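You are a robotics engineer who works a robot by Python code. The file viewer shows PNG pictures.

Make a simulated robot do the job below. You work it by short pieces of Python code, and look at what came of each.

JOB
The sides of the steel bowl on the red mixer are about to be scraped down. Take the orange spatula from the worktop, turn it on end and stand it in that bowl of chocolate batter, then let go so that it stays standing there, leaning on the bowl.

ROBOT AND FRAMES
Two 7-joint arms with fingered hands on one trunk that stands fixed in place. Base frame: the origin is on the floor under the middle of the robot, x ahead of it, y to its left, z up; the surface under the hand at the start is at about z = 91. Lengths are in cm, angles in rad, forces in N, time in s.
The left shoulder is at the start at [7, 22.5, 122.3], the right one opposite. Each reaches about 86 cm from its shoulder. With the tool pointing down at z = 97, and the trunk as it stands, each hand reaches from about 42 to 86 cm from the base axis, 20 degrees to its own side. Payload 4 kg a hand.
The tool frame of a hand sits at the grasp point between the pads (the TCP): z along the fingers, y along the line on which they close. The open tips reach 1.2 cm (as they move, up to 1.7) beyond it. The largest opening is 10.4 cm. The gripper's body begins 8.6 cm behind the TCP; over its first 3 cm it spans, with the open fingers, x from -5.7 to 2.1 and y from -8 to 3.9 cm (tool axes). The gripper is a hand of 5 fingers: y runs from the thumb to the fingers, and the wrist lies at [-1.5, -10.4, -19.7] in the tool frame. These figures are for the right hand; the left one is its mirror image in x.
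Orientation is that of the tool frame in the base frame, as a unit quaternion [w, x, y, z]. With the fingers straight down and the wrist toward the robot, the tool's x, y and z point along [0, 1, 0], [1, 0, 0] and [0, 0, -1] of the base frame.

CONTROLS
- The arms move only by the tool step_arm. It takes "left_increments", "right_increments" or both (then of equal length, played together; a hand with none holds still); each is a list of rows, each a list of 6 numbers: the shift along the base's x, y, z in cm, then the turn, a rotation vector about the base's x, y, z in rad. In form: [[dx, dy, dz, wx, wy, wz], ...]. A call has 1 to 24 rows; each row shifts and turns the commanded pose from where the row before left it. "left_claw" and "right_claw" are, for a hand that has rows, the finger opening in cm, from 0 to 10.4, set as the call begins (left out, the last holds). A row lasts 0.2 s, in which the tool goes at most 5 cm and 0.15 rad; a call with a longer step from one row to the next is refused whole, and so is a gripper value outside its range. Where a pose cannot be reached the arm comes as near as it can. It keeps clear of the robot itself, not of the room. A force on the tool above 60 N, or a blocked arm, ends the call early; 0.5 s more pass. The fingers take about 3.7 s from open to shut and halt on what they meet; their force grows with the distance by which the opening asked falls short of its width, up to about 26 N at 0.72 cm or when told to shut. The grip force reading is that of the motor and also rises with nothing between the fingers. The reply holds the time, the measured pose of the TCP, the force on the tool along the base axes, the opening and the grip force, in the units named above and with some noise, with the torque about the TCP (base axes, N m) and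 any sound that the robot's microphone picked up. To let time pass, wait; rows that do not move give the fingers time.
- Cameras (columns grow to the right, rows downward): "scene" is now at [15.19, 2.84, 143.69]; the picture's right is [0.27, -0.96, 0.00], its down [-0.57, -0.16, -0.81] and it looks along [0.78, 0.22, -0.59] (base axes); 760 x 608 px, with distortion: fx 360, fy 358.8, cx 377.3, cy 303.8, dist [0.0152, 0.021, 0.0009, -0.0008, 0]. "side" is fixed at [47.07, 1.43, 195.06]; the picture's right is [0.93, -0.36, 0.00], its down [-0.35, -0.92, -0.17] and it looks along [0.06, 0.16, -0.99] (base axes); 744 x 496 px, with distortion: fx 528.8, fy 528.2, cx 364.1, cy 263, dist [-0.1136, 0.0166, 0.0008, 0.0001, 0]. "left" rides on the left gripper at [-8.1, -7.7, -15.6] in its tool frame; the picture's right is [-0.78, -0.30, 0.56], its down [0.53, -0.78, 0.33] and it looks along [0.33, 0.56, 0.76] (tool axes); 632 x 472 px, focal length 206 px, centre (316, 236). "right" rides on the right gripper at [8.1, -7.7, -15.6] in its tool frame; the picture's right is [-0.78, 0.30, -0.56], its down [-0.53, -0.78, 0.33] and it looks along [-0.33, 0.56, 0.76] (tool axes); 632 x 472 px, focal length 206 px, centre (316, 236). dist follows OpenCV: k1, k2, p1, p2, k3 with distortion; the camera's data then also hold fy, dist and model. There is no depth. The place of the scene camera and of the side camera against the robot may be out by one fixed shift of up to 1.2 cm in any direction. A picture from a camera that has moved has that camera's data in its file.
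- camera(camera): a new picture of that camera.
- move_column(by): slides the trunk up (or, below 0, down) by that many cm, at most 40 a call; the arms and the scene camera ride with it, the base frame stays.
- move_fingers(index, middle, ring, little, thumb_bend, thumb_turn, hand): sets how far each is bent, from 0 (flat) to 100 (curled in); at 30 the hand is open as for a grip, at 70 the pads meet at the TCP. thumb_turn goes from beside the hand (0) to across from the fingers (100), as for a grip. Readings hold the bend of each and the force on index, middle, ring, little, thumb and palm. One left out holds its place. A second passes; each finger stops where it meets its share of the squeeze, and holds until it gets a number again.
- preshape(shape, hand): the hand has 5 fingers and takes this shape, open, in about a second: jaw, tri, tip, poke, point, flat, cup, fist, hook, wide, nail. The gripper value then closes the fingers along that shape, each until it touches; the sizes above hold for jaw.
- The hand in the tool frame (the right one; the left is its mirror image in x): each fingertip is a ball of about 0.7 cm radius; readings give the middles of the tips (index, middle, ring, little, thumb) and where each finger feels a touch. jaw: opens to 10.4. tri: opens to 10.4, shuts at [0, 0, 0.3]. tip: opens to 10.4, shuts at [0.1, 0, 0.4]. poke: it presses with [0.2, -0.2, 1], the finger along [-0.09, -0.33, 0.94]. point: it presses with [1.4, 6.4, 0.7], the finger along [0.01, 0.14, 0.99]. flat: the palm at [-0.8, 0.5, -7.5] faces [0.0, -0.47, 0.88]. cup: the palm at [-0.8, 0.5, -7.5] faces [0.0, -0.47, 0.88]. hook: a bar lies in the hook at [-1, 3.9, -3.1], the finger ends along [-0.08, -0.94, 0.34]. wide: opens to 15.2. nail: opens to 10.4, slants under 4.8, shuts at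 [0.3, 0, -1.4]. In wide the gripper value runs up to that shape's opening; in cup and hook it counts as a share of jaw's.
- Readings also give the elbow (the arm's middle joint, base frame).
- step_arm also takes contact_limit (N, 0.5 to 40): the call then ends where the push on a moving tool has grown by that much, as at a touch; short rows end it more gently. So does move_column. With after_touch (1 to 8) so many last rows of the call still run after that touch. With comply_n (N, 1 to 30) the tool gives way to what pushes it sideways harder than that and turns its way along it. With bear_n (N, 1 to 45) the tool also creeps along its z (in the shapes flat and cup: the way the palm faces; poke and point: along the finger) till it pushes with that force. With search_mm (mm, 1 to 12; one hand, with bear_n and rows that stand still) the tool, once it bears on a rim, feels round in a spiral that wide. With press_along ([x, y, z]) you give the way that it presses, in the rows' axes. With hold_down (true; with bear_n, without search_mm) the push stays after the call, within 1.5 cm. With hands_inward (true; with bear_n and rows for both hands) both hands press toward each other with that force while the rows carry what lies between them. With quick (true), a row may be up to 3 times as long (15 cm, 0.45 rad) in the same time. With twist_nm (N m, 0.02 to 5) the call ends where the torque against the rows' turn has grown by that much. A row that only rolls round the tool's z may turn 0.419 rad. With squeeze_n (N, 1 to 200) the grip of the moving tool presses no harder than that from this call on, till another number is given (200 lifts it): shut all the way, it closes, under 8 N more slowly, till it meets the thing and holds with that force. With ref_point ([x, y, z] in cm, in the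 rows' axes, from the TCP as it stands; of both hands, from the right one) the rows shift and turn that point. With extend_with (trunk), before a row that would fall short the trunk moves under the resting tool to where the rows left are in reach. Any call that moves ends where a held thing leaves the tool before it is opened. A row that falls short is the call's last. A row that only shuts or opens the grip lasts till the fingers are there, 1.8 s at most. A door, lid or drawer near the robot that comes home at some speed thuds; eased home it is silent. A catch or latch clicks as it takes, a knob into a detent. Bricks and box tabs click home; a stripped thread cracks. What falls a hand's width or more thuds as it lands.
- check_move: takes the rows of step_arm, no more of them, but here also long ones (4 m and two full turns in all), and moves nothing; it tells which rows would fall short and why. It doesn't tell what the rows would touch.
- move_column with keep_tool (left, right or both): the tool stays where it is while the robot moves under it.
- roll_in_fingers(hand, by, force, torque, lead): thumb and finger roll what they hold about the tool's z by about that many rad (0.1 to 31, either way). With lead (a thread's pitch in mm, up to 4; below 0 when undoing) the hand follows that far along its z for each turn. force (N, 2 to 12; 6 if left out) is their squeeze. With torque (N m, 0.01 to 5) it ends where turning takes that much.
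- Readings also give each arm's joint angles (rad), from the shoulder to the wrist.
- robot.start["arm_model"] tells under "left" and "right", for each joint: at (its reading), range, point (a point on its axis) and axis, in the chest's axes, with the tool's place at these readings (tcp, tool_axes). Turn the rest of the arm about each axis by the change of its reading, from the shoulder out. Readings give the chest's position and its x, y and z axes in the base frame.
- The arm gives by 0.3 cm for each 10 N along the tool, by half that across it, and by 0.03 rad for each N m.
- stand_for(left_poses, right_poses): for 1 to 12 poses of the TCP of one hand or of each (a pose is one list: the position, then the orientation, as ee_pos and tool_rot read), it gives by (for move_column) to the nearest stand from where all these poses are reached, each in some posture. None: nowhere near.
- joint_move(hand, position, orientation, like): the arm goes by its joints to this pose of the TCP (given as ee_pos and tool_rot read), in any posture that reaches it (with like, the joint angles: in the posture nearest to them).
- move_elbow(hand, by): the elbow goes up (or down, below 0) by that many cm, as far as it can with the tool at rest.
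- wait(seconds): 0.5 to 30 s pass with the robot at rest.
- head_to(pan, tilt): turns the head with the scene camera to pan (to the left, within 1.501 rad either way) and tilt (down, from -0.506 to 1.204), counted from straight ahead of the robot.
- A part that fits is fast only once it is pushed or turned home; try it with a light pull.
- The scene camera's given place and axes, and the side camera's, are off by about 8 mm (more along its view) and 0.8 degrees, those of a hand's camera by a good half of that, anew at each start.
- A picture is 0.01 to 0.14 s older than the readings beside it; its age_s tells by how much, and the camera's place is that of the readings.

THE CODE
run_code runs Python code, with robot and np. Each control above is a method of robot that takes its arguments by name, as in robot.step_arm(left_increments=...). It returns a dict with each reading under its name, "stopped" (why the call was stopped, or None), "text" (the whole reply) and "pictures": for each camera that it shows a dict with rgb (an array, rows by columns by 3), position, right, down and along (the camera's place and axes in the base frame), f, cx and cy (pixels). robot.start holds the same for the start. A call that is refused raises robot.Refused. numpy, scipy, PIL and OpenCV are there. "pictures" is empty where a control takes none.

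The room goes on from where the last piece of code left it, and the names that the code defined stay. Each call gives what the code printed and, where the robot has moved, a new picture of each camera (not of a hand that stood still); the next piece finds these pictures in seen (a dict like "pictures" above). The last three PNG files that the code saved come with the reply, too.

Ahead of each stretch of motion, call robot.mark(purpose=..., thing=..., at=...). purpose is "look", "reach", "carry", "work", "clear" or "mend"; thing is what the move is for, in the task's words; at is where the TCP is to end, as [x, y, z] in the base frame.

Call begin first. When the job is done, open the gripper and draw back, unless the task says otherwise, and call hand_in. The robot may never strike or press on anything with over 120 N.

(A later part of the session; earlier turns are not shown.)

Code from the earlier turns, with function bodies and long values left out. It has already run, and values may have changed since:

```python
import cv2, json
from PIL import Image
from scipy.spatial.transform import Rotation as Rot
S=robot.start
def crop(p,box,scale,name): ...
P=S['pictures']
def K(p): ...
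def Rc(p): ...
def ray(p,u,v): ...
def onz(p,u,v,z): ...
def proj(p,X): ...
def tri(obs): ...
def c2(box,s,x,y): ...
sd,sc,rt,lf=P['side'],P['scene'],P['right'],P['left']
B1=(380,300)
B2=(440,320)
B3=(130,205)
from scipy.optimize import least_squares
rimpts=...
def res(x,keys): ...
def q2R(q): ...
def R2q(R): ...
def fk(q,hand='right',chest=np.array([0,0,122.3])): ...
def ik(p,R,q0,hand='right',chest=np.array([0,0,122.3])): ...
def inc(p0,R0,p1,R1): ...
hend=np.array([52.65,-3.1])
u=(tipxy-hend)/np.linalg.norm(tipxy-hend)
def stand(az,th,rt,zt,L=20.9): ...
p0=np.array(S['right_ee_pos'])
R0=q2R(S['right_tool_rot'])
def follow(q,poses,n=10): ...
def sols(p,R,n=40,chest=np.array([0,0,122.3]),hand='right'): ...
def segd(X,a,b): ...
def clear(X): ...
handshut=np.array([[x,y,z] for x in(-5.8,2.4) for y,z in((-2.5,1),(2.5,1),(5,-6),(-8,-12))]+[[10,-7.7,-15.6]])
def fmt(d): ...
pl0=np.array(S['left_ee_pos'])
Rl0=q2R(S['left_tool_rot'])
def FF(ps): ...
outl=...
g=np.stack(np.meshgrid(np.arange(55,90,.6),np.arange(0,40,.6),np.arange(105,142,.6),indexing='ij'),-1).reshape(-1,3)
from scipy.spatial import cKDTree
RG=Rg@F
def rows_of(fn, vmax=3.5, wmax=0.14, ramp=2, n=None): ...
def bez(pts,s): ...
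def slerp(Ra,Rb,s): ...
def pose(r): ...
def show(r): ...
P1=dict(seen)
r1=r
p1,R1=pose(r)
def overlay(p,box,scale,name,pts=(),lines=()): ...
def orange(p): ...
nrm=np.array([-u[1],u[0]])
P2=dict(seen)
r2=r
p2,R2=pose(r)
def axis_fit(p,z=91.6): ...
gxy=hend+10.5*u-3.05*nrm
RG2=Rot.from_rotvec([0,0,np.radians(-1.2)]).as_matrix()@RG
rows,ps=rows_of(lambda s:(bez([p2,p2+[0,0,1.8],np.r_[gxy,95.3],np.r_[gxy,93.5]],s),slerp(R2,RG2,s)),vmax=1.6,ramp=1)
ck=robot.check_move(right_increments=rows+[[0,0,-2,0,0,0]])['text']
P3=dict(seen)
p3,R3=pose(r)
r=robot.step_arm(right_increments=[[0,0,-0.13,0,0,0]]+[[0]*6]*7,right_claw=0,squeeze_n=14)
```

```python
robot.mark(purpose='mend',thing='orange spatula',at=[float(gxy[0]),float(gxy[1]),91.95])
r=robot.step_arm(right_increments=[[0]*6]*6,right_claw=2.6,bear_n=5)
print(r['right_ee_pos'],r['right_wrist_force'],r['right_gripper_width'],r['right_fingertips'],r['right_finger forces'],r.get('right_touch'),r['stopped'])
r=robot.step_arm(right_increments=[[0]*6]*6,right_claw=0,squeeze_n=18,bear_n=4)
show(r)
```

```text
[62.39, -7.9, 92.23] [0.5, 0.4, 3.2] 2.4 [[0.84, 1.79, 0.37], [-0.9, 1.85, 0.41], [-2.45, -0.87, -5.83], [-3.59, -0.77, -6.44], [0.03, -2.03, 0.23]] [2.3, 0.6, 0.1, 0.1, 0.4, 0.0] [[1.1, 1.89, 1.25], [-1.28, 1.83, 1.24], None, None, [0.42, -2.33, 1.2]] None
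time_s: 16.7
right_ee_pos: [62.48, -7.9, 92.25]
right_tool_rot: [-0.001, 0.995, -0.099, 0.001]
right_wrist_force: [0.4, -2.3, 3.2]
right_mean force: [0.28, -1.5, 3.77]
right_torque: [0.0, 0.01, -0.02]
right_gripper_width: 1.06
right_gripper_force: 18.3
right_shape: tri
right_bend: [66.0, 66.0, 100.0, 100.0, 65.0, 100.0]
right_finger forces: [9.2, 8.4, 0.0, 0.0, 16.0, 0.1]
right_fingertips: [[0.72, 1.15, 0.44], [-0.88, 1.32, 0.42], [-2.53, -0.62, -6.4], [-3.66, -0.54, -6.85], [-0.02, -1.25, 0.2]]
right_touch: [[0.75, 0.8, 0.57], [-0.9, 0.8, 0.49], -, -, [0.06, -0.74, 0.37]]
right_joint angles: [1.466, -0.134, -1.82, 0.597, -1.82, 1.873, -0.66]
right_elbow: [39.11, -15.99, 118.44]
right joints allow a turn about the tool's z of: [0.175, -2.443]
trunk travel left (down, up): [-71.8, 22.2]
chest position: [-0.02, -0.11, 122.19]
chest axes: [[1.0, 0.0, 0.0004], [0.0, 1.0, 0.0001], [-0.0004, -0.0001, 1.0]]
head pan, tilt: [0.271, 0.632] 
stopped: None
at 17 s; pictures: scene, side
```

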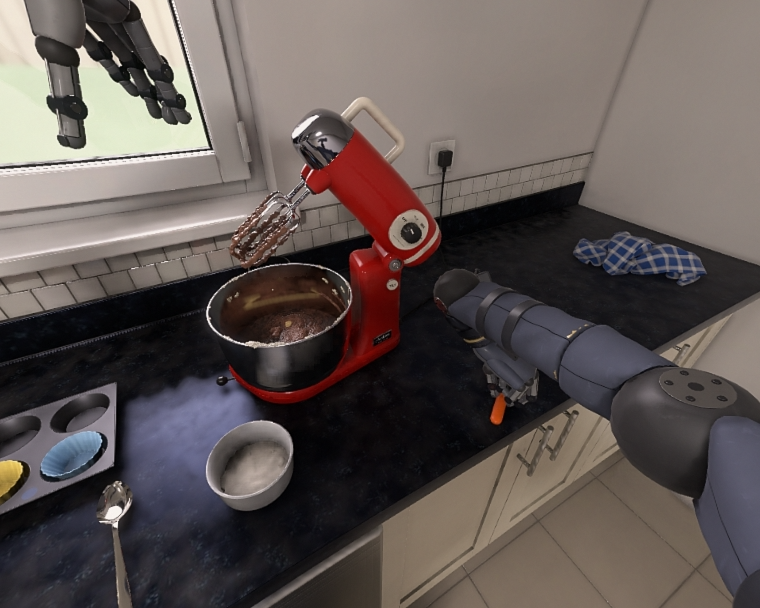

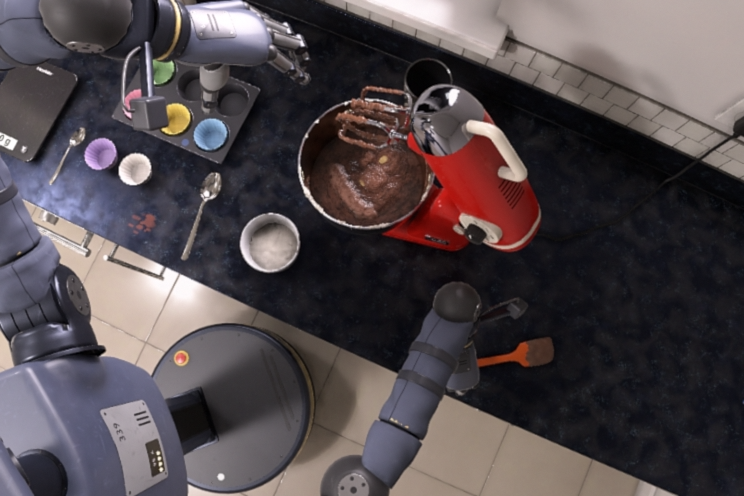

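```python
P4=robot.camera(camera='right')['pictures']['right'];p4,R4=pose(r)
robot.mark(purpose='carry',thing='orange spatula',at=[51.5,19.5,112.8])
r=robot.step_arm(right_increments=[[0,0,.5,0,0,0],[0,0,.8,0,0,0],[-.2,0,.8,0,0,0],[-.3,0,.8,0,0,0],[-.4,0,.8,0,0,0]])
show(r)
```

```text
time_s: 18.2
right_ee_pos: [61.47, -7.84, 95.78]
right_tool_rot: [-0.001, 0.995, -0.099, -0.002]
right_wrist_force: [-0.8, 0.3, 0.0]
right_torque: [0.04, 0.07, 0.01]
right_gripper_width: 1.05
right_gripper_force: 18.0
right_shape: tri
right_bend: [66.0, 67.0, 100.0, 100.0, 65.0, 100.0]
right_finger forces: [6.7, 7.8, 0.0, 0.0, 15.2, 0.0]
right_fingertips: [[0.72, 1.15, 0.44], [-0.78, 1.22, 0.24], [-2.5, -0.42, -6.52], [-3.68, -0.47, -7.07], [-0.02, -1.25, 0.2]]
right_touch: [[0.84, 0.72, 0.54], [-0.9, 0.73, 0.56], -, -, [-0.04, -0.84, 0.4]]
right_joint angles: [1.534, -0.07, -1.789, 0.754, -1.784, 1.944, -0.593]
right_elbow: [39.62, -18.34, 120.74]
right joints allow a turn about the tool's z of: [0.349, -2.443]
trunk travel left (down, up): [-71.8, 22.2]
chest position: [0.04, -0.08, 122.19]
chest axes: [[1.0, 0.0, -0.0002], [0.0, 1.0, -0.0002], [0.0002, 0.0002, 1.0]]
head pan, tilt: [0.271, 0.632] 
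stopped: None
at 18 s; pictures: scene, right, side
```

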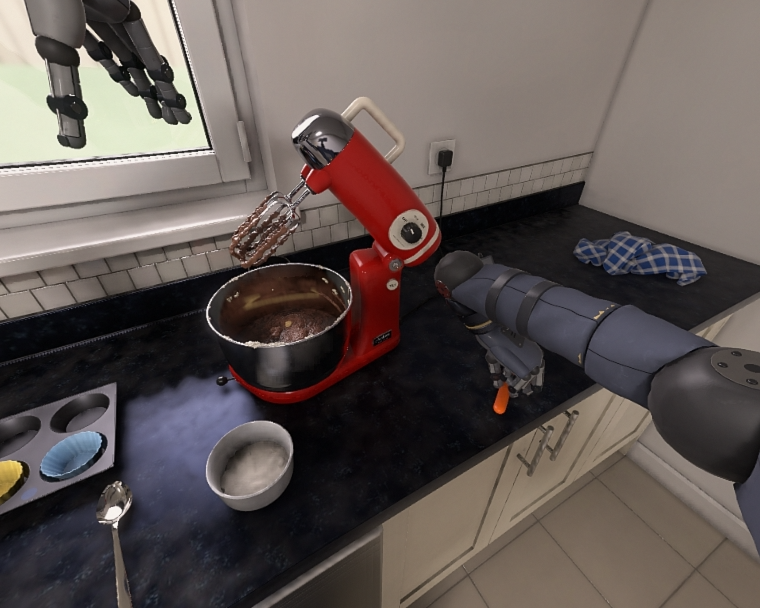

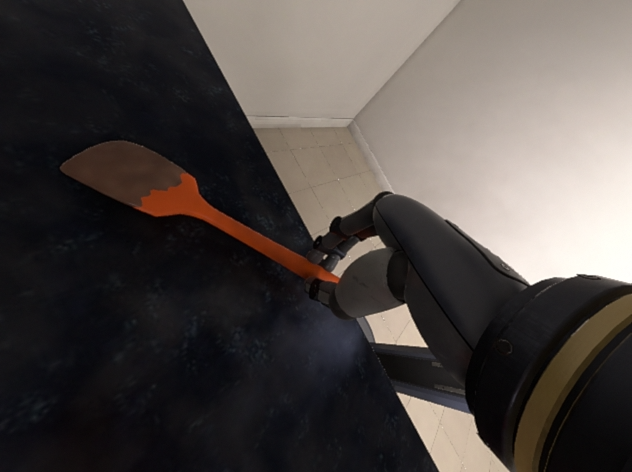

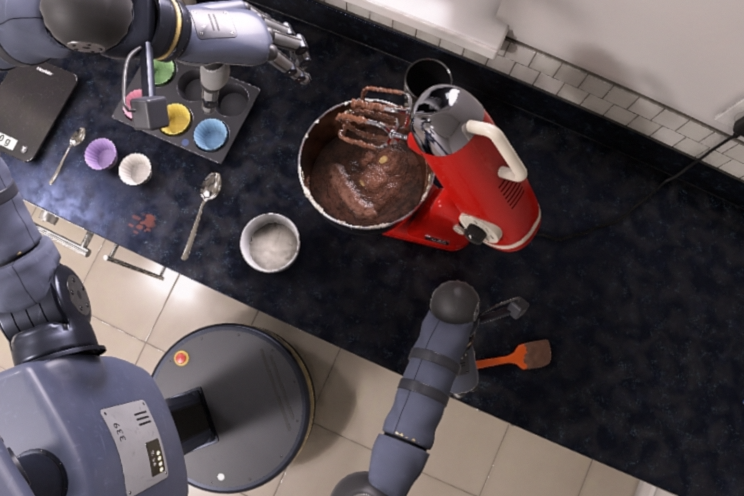

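```python
P5=dict(seen);p5,R5=pose(r);r5=r
def tool(ps,X): return ps[1].T@(X-ps[0])
c0=tool((p3,R3),onz(P3['right'],38.5,150,91.3));print('corner in tool at grasp',c0)
def at_dist(p,uv,cen,d):
    o,rr=ray(p,*uv);b=rr@(o-cen);c=(o-cen)@(o-cen)-d*d;return o+rr*(-b+np.sqrt(b*b-c))
D=np.linalg.norm(c0-[0,0,.7])
X=at_dist(P5['right'],(60,167),p5+R5@[0,0,.7],D);print(X,tool((p5,R5),X))
im=np.concatenate([P4['rgb'][100:330,20:400],P5['right']['rgb'][100:330,20:400]],0)
Image.fromarray((255*(im/255.)**.7).astype(np.uint8)).resize((380*3,460*3),Image.BICUBIC).save('a.png')
overlay(P5['scene'],(450,330,570,440),8,'b.png',list(p5+np.array(r['right_fingertips'])@R5.T))
ltips=pl0+np.array(S['left_fingertips'])@Rl0.T;rtips=p0+np.array(S['right_fingertips'])@R0.T
overlay(sc,(20,60,220,170),5,'t1.png',list(ltips));overlay(sc,(560,130,760,240),5,'t2.png',list(rtips));overlay(lf,(200,190,400,360),5,'t3.png',list(ltips))
ims=[np.asarray(Image.open(f't{i}.png')) for i in(1,2,3)]
import os
for i in (1,2,3): os.remove(f't{i}.png')
Image.fromarray(np.concatenate(ims,0)).save('c.png')
```

```text
corner in tool at grasp [19.209 -2.104  0.941]
[80.579 -9.886 93.071] [19.148 -1.755  2.632]
at 18 s; pictures: a.png, b.png, c.png
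```

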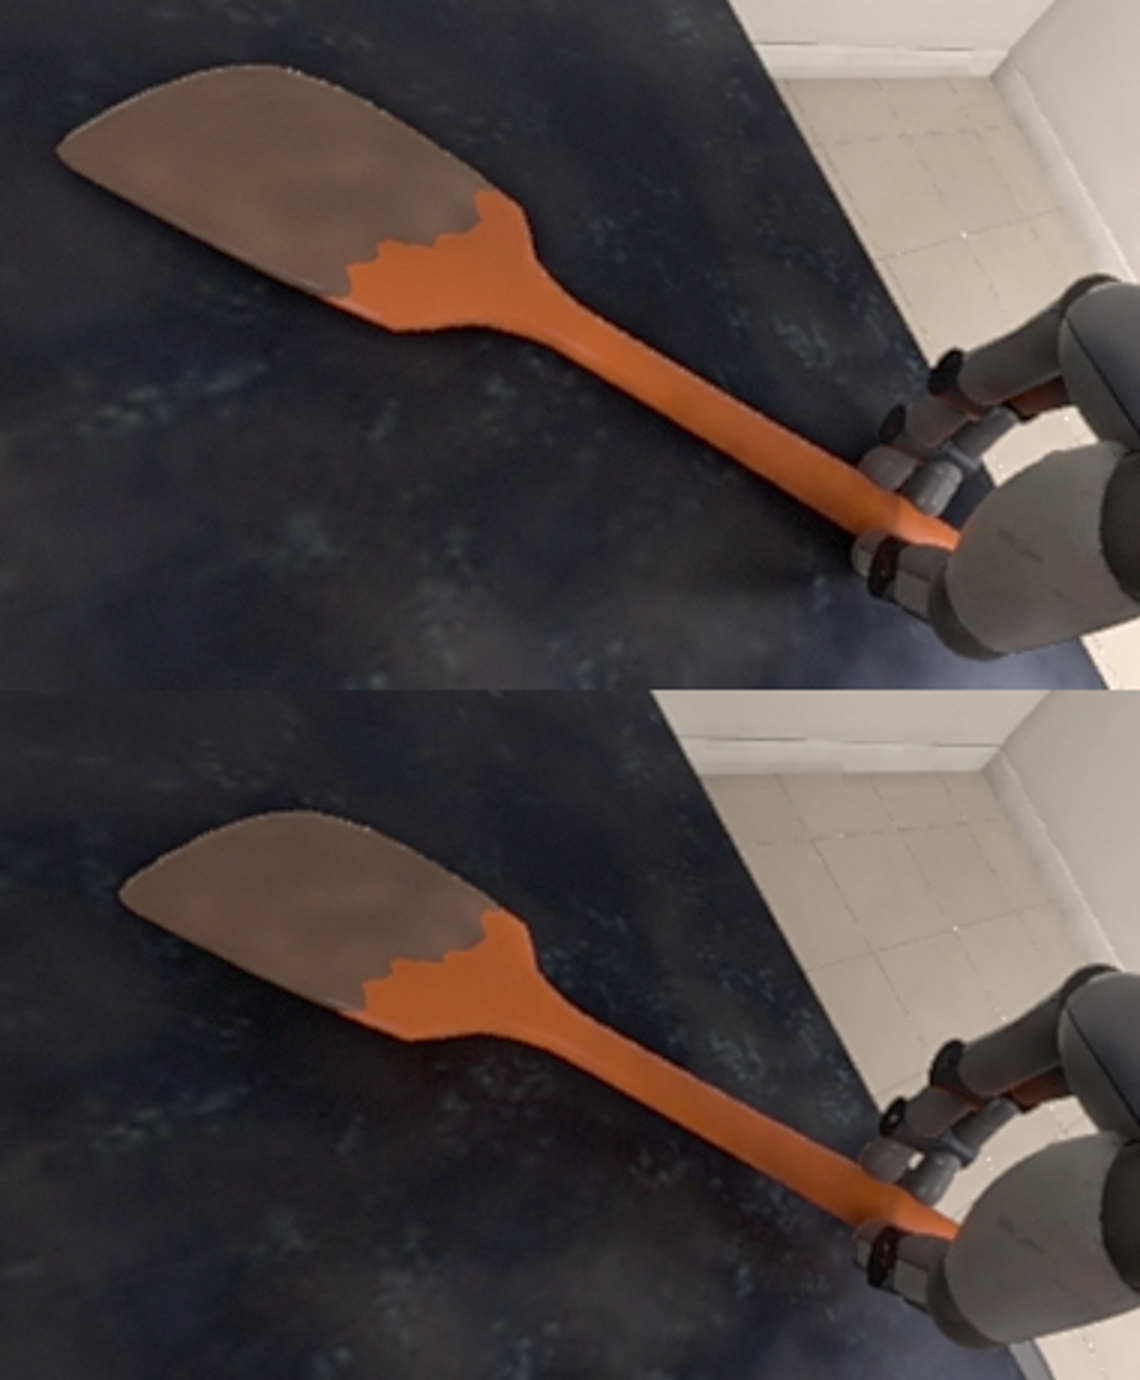

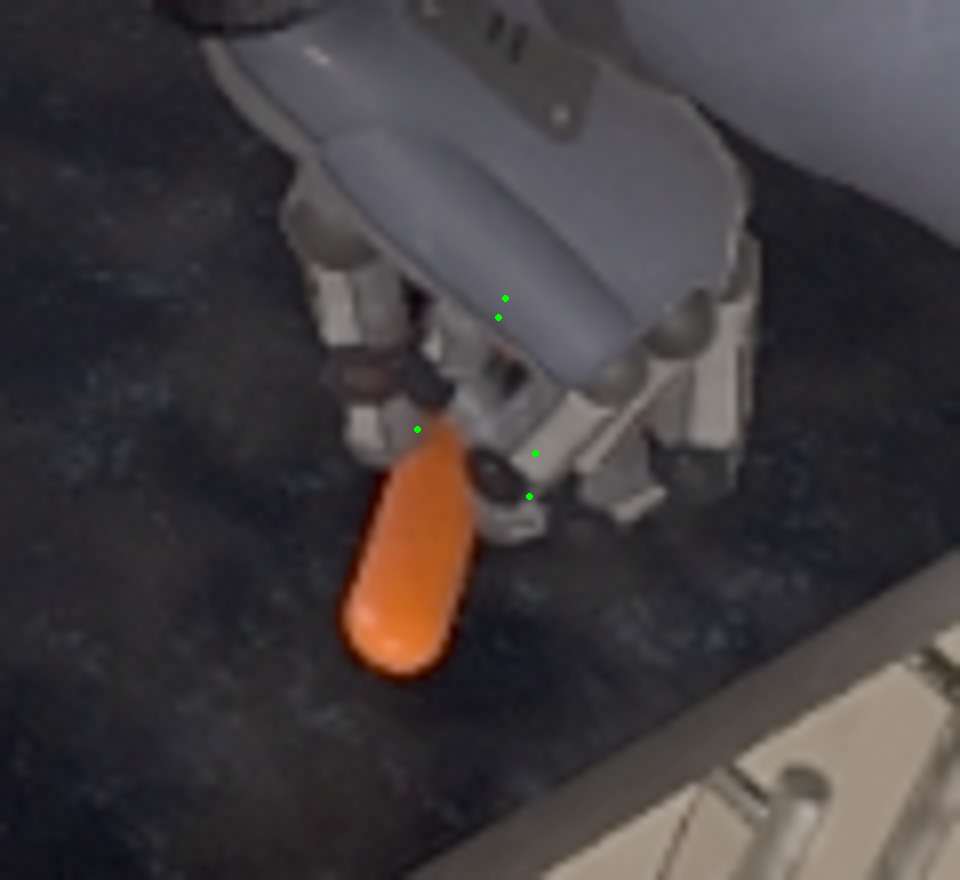

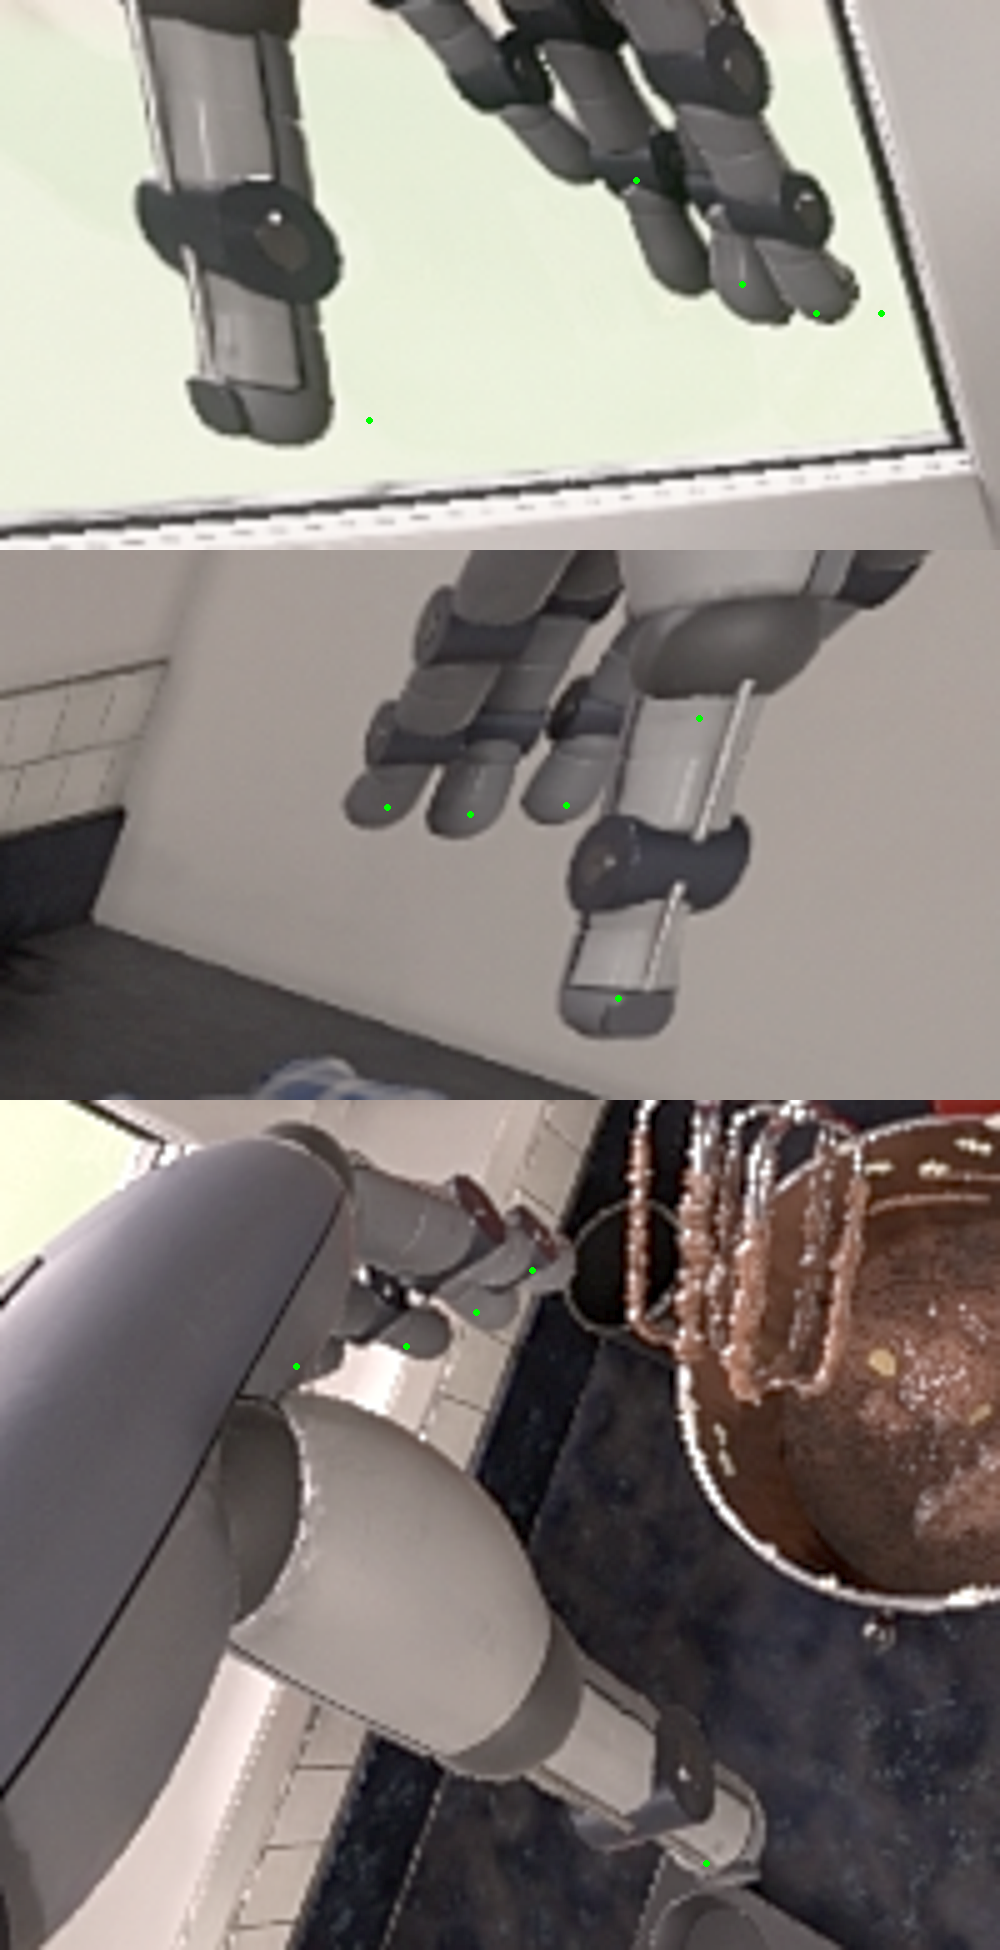

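```python
def adj(p,d):
    q=dict(p);R=Rc(p);q['position']=p['position']+R@d[:3];R=R@Rot.from_rotvec(d[3:]).as_matrix()
    q['right'],q['down'],q['along']=R.T;return q
names=['scene','side','left','right']
t1=p1+np.array(r1['right_fingertips'])@R1.T;t2=p2+np.array(r2['right_fingertips'])@R2.T
ctrl=[('scene',sc,ltips[i],c2((20,60),5,*q)) for i,q in enumerate([(826,292),(770,295),(688,268),(572,158),(287,402)])]
ctrl+=[('scene',sc,rtips[i],c2((560,130),5,*q)) for i,q in [(0,(375,248)),(1,(458,256)),(2,(552,243)),(4,(606,446))]]
ctrl+=[('scene',P1['scene'],t1[i],c2((440,330),8,*q)) for i,q in [(4,(276,468)),(1,(545,595))]]
ctrl+=[('left',lf,ltips[i],c2((200,190),5,*q)) for i,q in [(0,(548,164)),(1,(492,202)),(2,(424,233)),(4,(728,745))]]
ctrl+=[('right',P2['right'],t2[i],c2((220,170),6,*q)) for i,q in [(0,(590,447)),(1,(670,507)),(4,(525,785))]]
ctrl+=[('side',sd,ltips[0],c2((0,0),3.5,1064,274))]
ties=dict(
 hend=[('side',sd,c2(B1,6,143,377)),('scene',sc,c2(B2,7,246,810)),('right',rt,c2(B3,8,193,812)),('left',lf,(555,200))],
 corner=[('side',sd,c2(B1,6,862,158)),('scene',sc,c2(B2,7,353,148)),('right',rt,c2(B3,8,795,135)),('left',lf,(482,137)),('right',P1['right'],(53,196))],
 butter=[('side',sd,c2((280,60),5,517,497)),('scene',sc,c2((190,170),4.5,443,692)),('left',lf,c2((310,130),6,398,674))],
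 knob=[('scene',sc,c2((190,170),4.5,143,950)),('left',lf,c2((310,130),6,394,997))],
 btop=[('side',sd,c2((280,60),5,560,372)),('scene',sc,c2((190,170),4.5,463,170)),('left',lf,c2((310,130),6,298,375))],
 bcorner=[('side',sd,c2((280,60),5,305,385)),('scene',sc,c2((190,170),4.5,248,432)),('left',lf,c2((310,130),6,325,705))],
 dial=[('scene',sc,c2((280,90),4,528,570)),('side',sd,c2((370,70),5,503,835)),('right',rt,c2((0,0),4.5,455,508))],
 btn=[('scene',sc,c2((280,90),4,450,780)),('side',sd,c2((370,70),5,440,800)),('right',rt,c2((0,0),4.5,475,685)),('left',lf,c2((310,130),6,690,228))],
 label=[('scene',sc,c2((280,90),4,410,995)),('side',sd,c2((370,70),5,335,850)),('right',rt,c2((0,0),4.5,462,858))],
 white=[('side',sd,(270,242)),('scene',sc,(250,458)),('left',lf,(468,326.5))])
tn=list(ties)
X0=[tri([(p,*uv) for _,p,uv in ties[k]])[0] for k in tn]
rimpts['right']=[c2((0,0),4.5,*q) for q in[(5,352),(55,420),(88,490),(95,560),(60,635),(8,700)]]
def resid(x):
    d={k:x[6*i:6*i+6] for i,k in enumerate(names)};rr=[]
    for k in names:
        s=(0.9,0.014) if k in('scene','side') else (0.4,0.008)
        rr+=list(d[k][:3]/s[0])+list(d[k][3:]/s[1])
    for k,p,X,uv in ctrl: rr+=list((proj(adj(p,d[k]),X)[0]-uv)/1.5)
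    for j,t in enumerate(tn):
        for k,p,uv in ties[t]: rr+=list((proj(adj(p,d[k]),x[28+3*j:31+3*j])[0]-uv)/0.8)
    rr+=[(x[30]-91.6)/.2,(x[33]-91.3)/.2]
    for k in rimpts:
        a=adj(P[k],d[k])
        for uv in rimpts[k]:
            X=onz(a,*uv,x[26]);rr.append((np.hypot(*(X[:2]-x[24:26]))-x[27])/.15)
    return rr
s=least_squares(resid,np.r_[np.zeros(24),59.2,31.3,108,11.8,np.ravel(X0)])
CAL={k:s.x[6*i:6*i+6] for i,k in enumerate(names)}
print(np.std(s.fun),CAL);print('rim',s.x[24:28]);print(dict(zip(tn,s.x[28:].reshape(-1,3))))
RIM=s.x[24:28].copy();C=RIM[:2]
def circ(rad,z): a=np.linspace(0,2*np.pi,80);return np.stack([C[0]+rad*np.cos(a),C[1]+rad*np.sin(a),0*a+z],1)
A=lambda k,PP:adj(PP[k],CAL[k])
overlay(A('scene',P),(190,230,410,420),5,'a.png',[],[circ(RIM[3],RIM[2]),circ(10.5,98.5),circ(9,95),circ(10,91)])
overlay(A('left',P),(310,170,470,310),7,'b.png',[],[circ(RIM[3],RIM[2]),circ(10.5,98.5)])
overlay(A('right',P),(0,60,160,240),5,'c.png',[],[circ(RIM[3],RIM[2]),circ(10.5,98.5),circ(9,95)])
```

```text
0.5352558615968717 {'scene': array([ 0.46 , -0.194,  0.678, -0.004,  0.004,  0.001]), 'side': array([ 0.282,  0.31 ,  1.173, -0.007, -0.002,  0.002]), 'left': array([-0.329,  0.089, -0.489, -0.004,  0.001,  0.006]), 'right': array([-0.257,  0.11 , -0.023, -0.006,  0.001, -0.   ])}
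rim [ 58.883  30.718 108.506  11.515]
{'hend': array([53.23 , -3.494, 91.622]), 'corner': array([77.689, -5.546, 91.284]), 'butter': array([63.236, 33.297, 99.079]), 'knob': array([52.098, 42.139, 92.299]), 'btop': array([ 61.668,  28.069, 123.436]), 'bcorner': array([ 55.465,  33.47 , 116.311]), 'dial': array([ 67.247,  11.03 , 119.237]), 'btn': array([ 68.904,  14.235, 107.694]), 'label': array([67.287, 15.713, 95.969]), 'white': array([37.596, 26.232, 97.341])}
at 18 s; pictures: a.png, b.png, c.png
```

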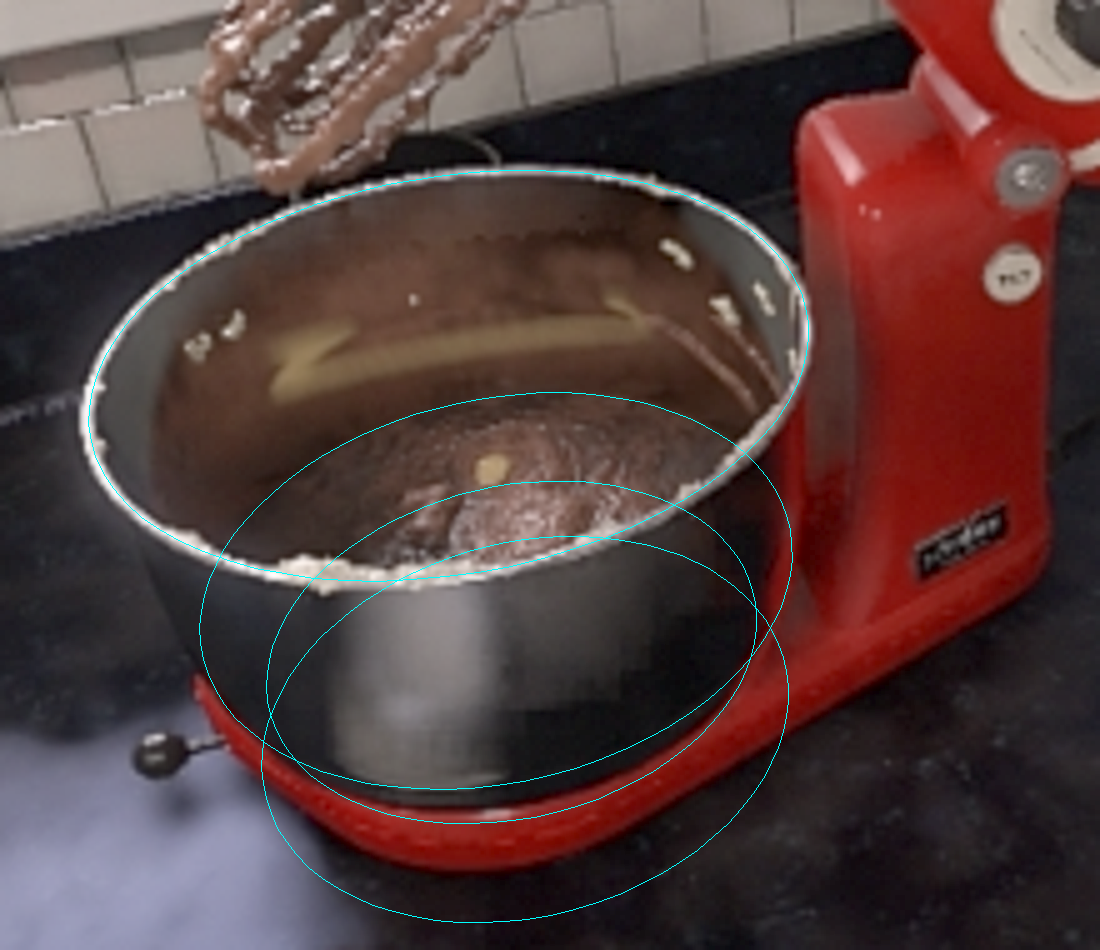

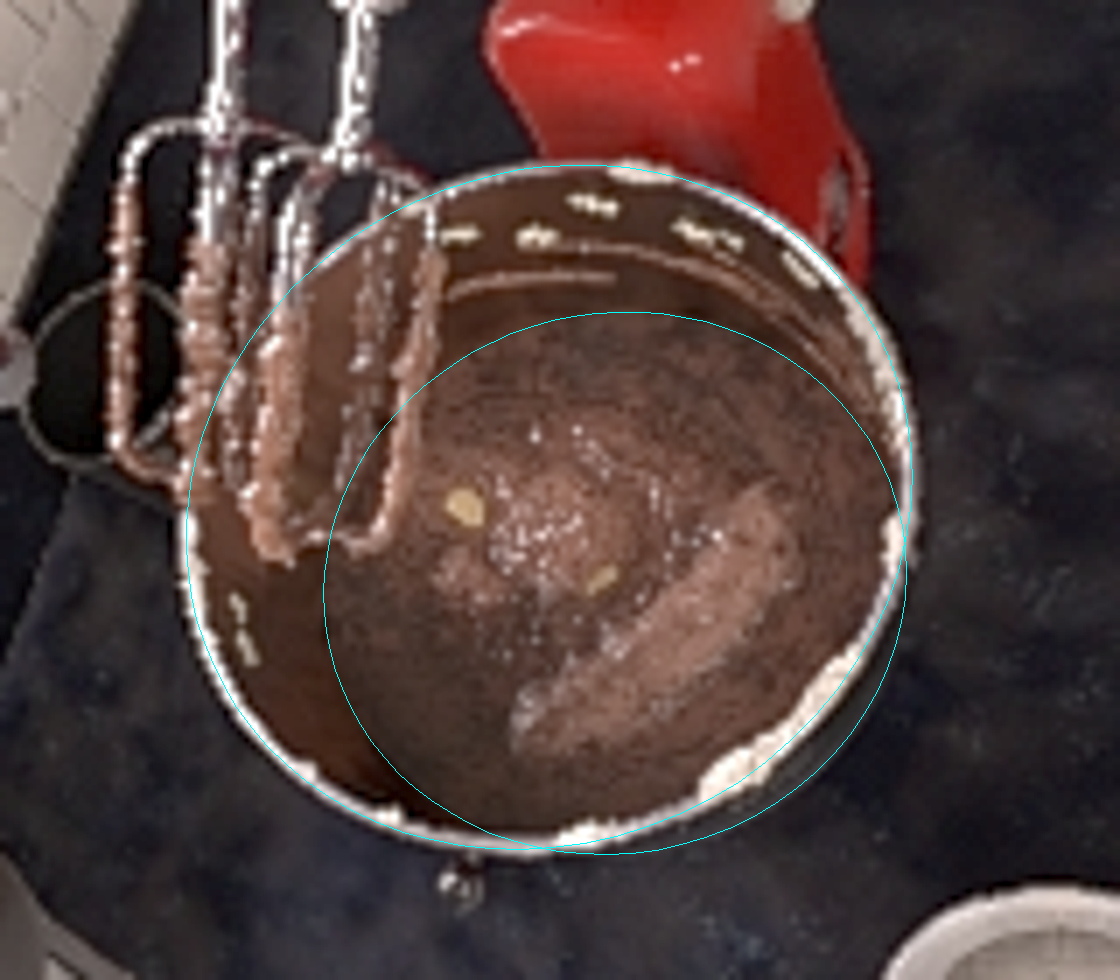

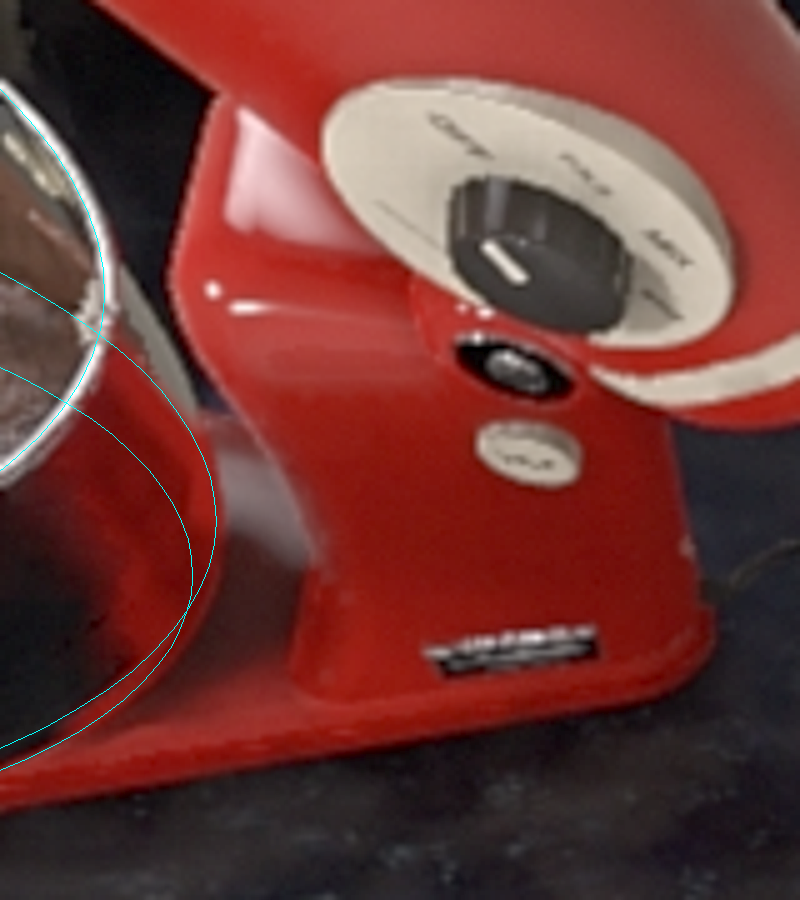

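```python
ok=np.ones(len(g),bool)
for k,o in outl.items():
    m=np.zeros((1400,1400),np.uint8);cv2.fillPoly(m,[np.round(np.array(o)+300).astype(np.int32)],1);m=cv2.dilate(m,np.ones((3,3),np.uint8))
    uv=np.clip(np.round(proj(A(k,P),g)+300),0,1399).astype(int);ok&=m[uv[:,1],uv[:,0]]>0
ok&=((g[:,:2]-C)@np.array([-0.85,-0.53])<4.5)
H=g[ok];HT=cKDTree(H)
c0=tool((p3,R3),onz(A('right',P3),38.5,150,91.3));D=np.linalg.norm(c0-[0,0,.7])
cn=tool((p5,R5),at_dist(A('right',P5),(60,167),p5+R5@[0,0,.7],D));print(c0,cn)
G=np.array([0,0,.7]);TIP=np.array([19.6,0.3,2.55])
def spframe(TIP):
    a=(TIP-G)/np.linalg.norm(TIP-G);n=np.cross(a,[0,1,0]);n/=np.linalg.norm(n);return np.stack([a,np.cross(n,a),n],1)
def stand2(az,th,rt_,zt,TIP):
    rv=np.array([np.cos(np.radians(az)),np.sin(np.radians(az)),0]);th=np.radians(th)
    a=-(np.sin(th)*rv+np.array([0,0,np.cos(th)]));n=-np.cos(th)*rv+np.array([0,0,np.sin(th)])
    R=np.stack([a,np.cross(n,a),n],1)@spframe(TIP).T
    return np.r_[C,zt]+rt_*rv-R@TIP,R
sp=G+np.array([[x,0,0] for x in np.arange(-6,13,2)]+[[x,y,0] for x in(19.7,16.5,13.5) for y in(-2.5,0,2.5)])@spframe(TIP).T
AZ=232
up=stand2(AZ,12,9,112,TIP);fin=stand2(AZ,24,4.7,94.5,TIP);print(up[0],fin[0],'cam',fin[0]+fin[1]@[8.6,-8.5,-16.7])
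fn=lambda s:(bez([p5,[57,-7,114],[50,4,133],up[0]],s),slerp(R5,up[1],s))
rows,ps=rows_of(fn,vmax=3.5,wmax=0.125,ramp=2);print(len(rows))
q=np.array(r5['right_joint angles'])
for p,R in ps:
    q,e=ik(p,R,q);X=p+sp@R.T;c=clear(X)
    print(p.round(1),'tip',(p+R@TIP).round(1),'top',round(c['top'],1),'bowl',round(c['bowl'],1),'beat',round(c['beat'],1),'hull',round(HT.query(X)[0].min(),1),'cam',round(HT.query(p+R@[8.6,-8.5,-16.7])[0]-2.5,1),'wr',round(HT.query(p+R@[-1.5,-10.4,-19.7])[0]-5,1),'hand',round(HT.query(p+handshut@R.T)[0].min(),1),'lh',round(clear(p+handshut@R.T)['lhand'],1),q.round(2))
print(robot.check_move(right_increments=rows+[inc(*up,*fin)])['text'])
```

```text
[19.158 -2.388  0.941] [19.102 -2.047  2.624]
[ 50.393  19.852 131.179] [ 50.65   20.181 112.264] cam [49.344  4.532 98.904]
22
[61.5 -7.8 95.8] tip [ 80.6 -12.   93.1] top 2.1 bowl 25.6 beat 42.6 hull 23.3 cam 6.3 wr 4.5 hand 9.9 lh 41.9 [ 1.53 -0.07 -1.79  0.75 -1.78  1.94 -0.59]
[61.2 -7.8 96.7] tip [ 80.3 -12.3  93.7] top 2.7 bowl 25.5 beat 41.9 hull 23.1 cam 6.8 wr 4.5 hand 10.4 lh 41.3 [ 1.55 -0.05 -1.76  0.77 -1.76  1.96 -0.58]
[60.8 -7.6 98.5] tip [ 79.5 -12.9  94.8] top 3.6 bowl 25.1 beat 40.4 hull 22.6 cam 8.1 wr 4.5 hand 11.6 lh 40.3 [ 1.57 -0.02 -1.71  0.79 -1.71  1.99 -0.55]
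[ 60.1  -7.3 101.2] tip [ 78.2 -13.5  96.4] top 5.1 bowl 24.4 beat 38.2 hull 22.0 cam 10.1 wr 5.5 hand 12.2 lh 38.9 [ 1.62  0.02 -1.68  0.81 -1.58  2.01 -0.5 ]
[ 59.3  -6.8 104. ] tip [ 76.8 -13.8  98. ] top 6.4 bowl 23.7 beat 36.0 hull 21.2 cam 12.0 wr 7.4 hand 12.6 lh 37.9 [ 1.68  0.06 -1.69  0.83 -1.43  2.01 -0.45]
[ 58.6  -6.2 106.6] tip [ 75.3 -13.8  99.4] top 7.7 bowl 22.8 beat 33.9 hull 20.3 cam 14.1 wr 9.7 hand 13.4 lh 37.1 [ 1.72  0.1  -1.68  0.84 -1.3   2.01 -0.39]
[ 57.8  -5.4 109.3] tip [ 73.7 -13.5 100.8] top 8.9 bowl 22.1 beat 31.9 hull 19.3 cam 16.1 wr 12.1 hand 14.4 lh 36.7 [ 1.75  0.13 -1.65  0.86 -1.18  2.01 -0.32]
[ 57.   -4.5 111.8] tip [ 72.  -12.9 102.1] top 10.1 bowl 21.7 beat 30.1 hull 18.3 cam 17.9 wr 14.3 hand 15.4 lh 36.4 [ 1.77  0.17 -1.59  0.88 -1.09  2.01 -0.24]
[ 56.3  -3.5 114.3] tip [ 70.3 -12.  103.3] top 11.2 bowl 21.7 beat 28.4 hull 17.3 cam 19.4 wr 16.4 hand 15.3 lh 35.8 [ 1.78  0.2  -1.54  0.9  -1.01  1.99 -0.15]
[ 55.5  -2.3 116.6] tip [ 68.5 -10.8 104.4] top 12.3 bowl 22.0 beat 26.9 hull 16.4 cam 20.6 wr 17.8 hand 14.5 lh 33.5 [ 1.78  0.24 -1.49  0.94 -0.92  1.95 -0.05]
[ 54.8  -1.  118.9] tip [ 66.8  -9.3 105.5] top 13.4 bowl 22.1 beat 25.6 hull 15.4 cam 21.4 wr 19.1 hand 13.6 lh 31.3 [ 1.78  0.27 -1.44  0.98 -0.85  1.9   0.05]
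[ 54.1   0.4 121. ] tip [ 65.1  -7.5 106.5] top 14.4 bowl 21.9 beat 24.5 hull 14.5 cam 22.1 wr 20.1 hand 13.0 lh 29.3 [ 1.77  0.3  -1.39  1.04 -0.78  1.82  0.14]
[ 53.4   1.9 123. ] tip [ 63.4  -5.4 107.5] top 15.3 bowl 21.3 beat 23.6 hull 13.7 cam 22.3 wr 20.9 hand 12.5 lh 27.4 [ 1.76  0.34 -1.35  1.1  -0.72  1.72  0.22]
[ 52.8   3.5 124.8] tip [ 61.7  -3.  108.3] top 16.2 bowl 20.1 beat 22.8 hull 12.6 cam 22.2 wr 21.5 hand 12.1 lh 25.7 [ 1.75  0.37 -1.32  1.17 -0.68  1.61  0.3 ]
[ 52.3   5.2 126.4] tip [ 60.2  -0.4 109.1] top 17.1 bowl 18.2 beat 21.8 hull 11.7 cam 22.0 wr 21.7 hand 11.9 lh 24.0 [ 1.73  0.39 -1.28  1.25 -0.65  1.48  0.37]
[ 51.8   7.  127.8] tip [ 58.7   2.5 109.8] top 17.9 bowl 15.9 beat 20.5 hull 10.9 cam 21.5 wr 21.7 hand 11.5 lh 22.4 [ 1.71  0.41 -1.26  1.33 -0.63  1.33  0.43]
[ 51.3   9.  129. ] tip [ 57.4   5.6 110.5] top 18.6 bowl 13.1 beat 18.9 hull 10.3 cam 20.8 wr 21.5 hand 11.0 lh 20.4 [ 1.68  0.42 -1.24  1.41 -0.62  1.17  0.49]
[ 51.   11.  129.9] tip [ 56.2   8.9 111. ] top 19.3 bowl 10.0 beat 17.1 hull 10.1 cam 20.0 wr 21.1 hand 10.7 lh 18.5 [ 1.65  0.43 -1.23  1.49 -0.62  1.    0.54]
[ 50.7  13.1 130.7] tip [ 55.2  12.4 111.4] top 19.9 bowl 7.0 beat 15.0 hull 10.4 cam 19.2 wr 20.5 hand 10.2 lh 16.6 [ 1.63  0.42 -1.23  1.56 -0.64  0.83  0.59]
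[ 50.5  15.2 131.1] tip [ 54.4  16.  111.8] top 20.4 bowl 4.5 beat 12.9 hull 11.2 cam 18.6 wr 19.9 hand 10.1 lh 14.6 [ 1.6   0.4  -1.24  1.62 -0.66  0.64  0.64]
[ 50.4  17.5 131.3] tip [ 53.7  19.8 111.9] top 20.7 bowl 3.4 beat 10.8 hull 11.5 cam 18.1 wr 19.4 hand 10.3 lh 12.6 [ 1.59  0.37 -1.28  1.67 -0.69  0.44  0.67]
[ 50.4  19.1 131.3] tip [ 53.5  22.3 112. ] top 20.9 bowl 4.0 beat 9.4 hull 11.9 cam 18.0 wr 19.0 hand 10.7 lh 11.3 [ 1.58  0.34 -1.31  1.7  -0.71  0.3   0.69]
[ 50.4  19.9 131.2] tip [ 53.3  23.6 112. ] top 21.0 bowl 4.4 beat 8.7 hull 12.2 cam 17.9 wr 18.8 hand 10.9 lh 10.6 [ 1.57  0.33 -1.32  1.71 -0.72  0.23  0.7 ]
every row is in reach
right fingertips at the last pose, as now bent (base frame): [[50.2, 21.4, 111.6], [49.8, 20.9, 113.2], [46.8, 14.4, 112.6], [46.2, 13.6, 113.5], [51.9, 19.5, 112.3]]
at 18 s; pictures: scene, side
```

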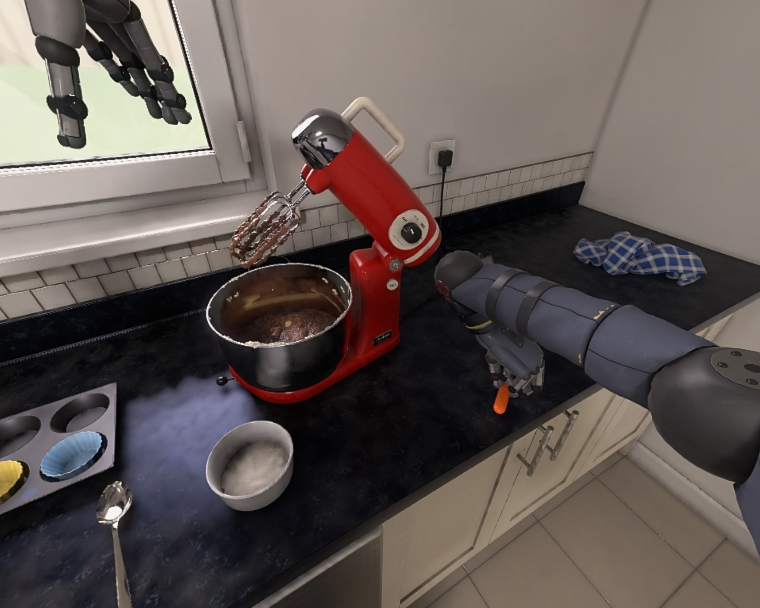

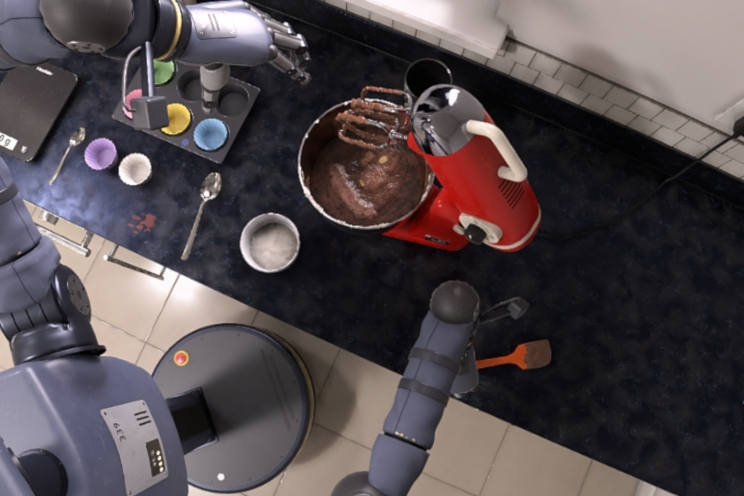

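```python
AZ=235
up=stand2(AZ,13,8.8,111.8,TIP);fin=stand2(AZ,24,4.7,94.5,TIP)
fn=lambda s:(bez([p5,[57,-8.5,114],[50.5,4,133.5],up[0]],s),slerp(R5,up[1],s))
rows,ps=rows_of(fn,vmax=3.5,wmax=0.12,ramp=3);print(len(rows))
ck=robot.check_move(right_increments=rows)['text'];print(ck)
if ck.startswith('every row'):
    robot.mark(purpose='carry',thing='orange spatula',at=[float(v) for v in fin[0].round(1)])
    r=robot.step_arm(right_increments=rows);show(r)
    PL=robot.camera(camera='left')['pictures']['left'];crop(PL,(300,0,632,320),3.5,'a.png')
```

```text
23
every row is in reach
right fingertips at the last pose, as now bent (base frame): [[50.3, 20.4, 130.1], [50.1, 20.1, 131.8], [47.5, 13.5, 132.5], [47.0, 12.9, 133.7], [52.2, 18.7, 130.9]]
time_s: 23.1
right_ee_pos: [51.01, 19.41, 130.93]
right_tool_rot: [0.668, -0.309, 0.584, 0.342]
right_wrist_force: [0.0, 0.1, -0.6]
right_torque: [-0.04, -0.02, 0.01]
right_gripper_width: 1.05
right_gripper_force: 18.2
right_shape: tri
right_bend: [66.0, 66.0, 100.0, 100.0, 65.0, 100.0]
right_finger forces: [7.8, 6.9, 0.1, 0.0, 15.2, 0.1]
right_fingertips: [[0.72, 1.13, 0.38], [-0.9, 1.2, 0.39], [-2.5, -0.42, -6.52], [-3.68, -0.47, -7.07], [-0.13, -1.27, 0.2]]
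right_touch: [[0.77, 0.76, 0.59], [-1.01, 0.88, 0.49], -, -, [-0.11, -0.82, 0.43]]
right_joint angles: [1.548, 0.332, -1.306, 1.655, -0.497, 0.328, 0.463]
right_elbow: [38.59, -31.53, 122.08]
right joints allow a turn about the tool's z of: [1.571, -1.745]
trunk travel left (down, up): [-71.8, 22.2]
chest position: [0.05, -0.05, 122.21]
chest axes: [[1.0, 0.0, -0.0003], [0.0, 1.0, -0.0004], [0.0003, 0.0004, 1.0]]
head pan, tilt: [0.271, 0.632] 
stopped: None
at 23 s; pictures: scene, right, side, a.png
```

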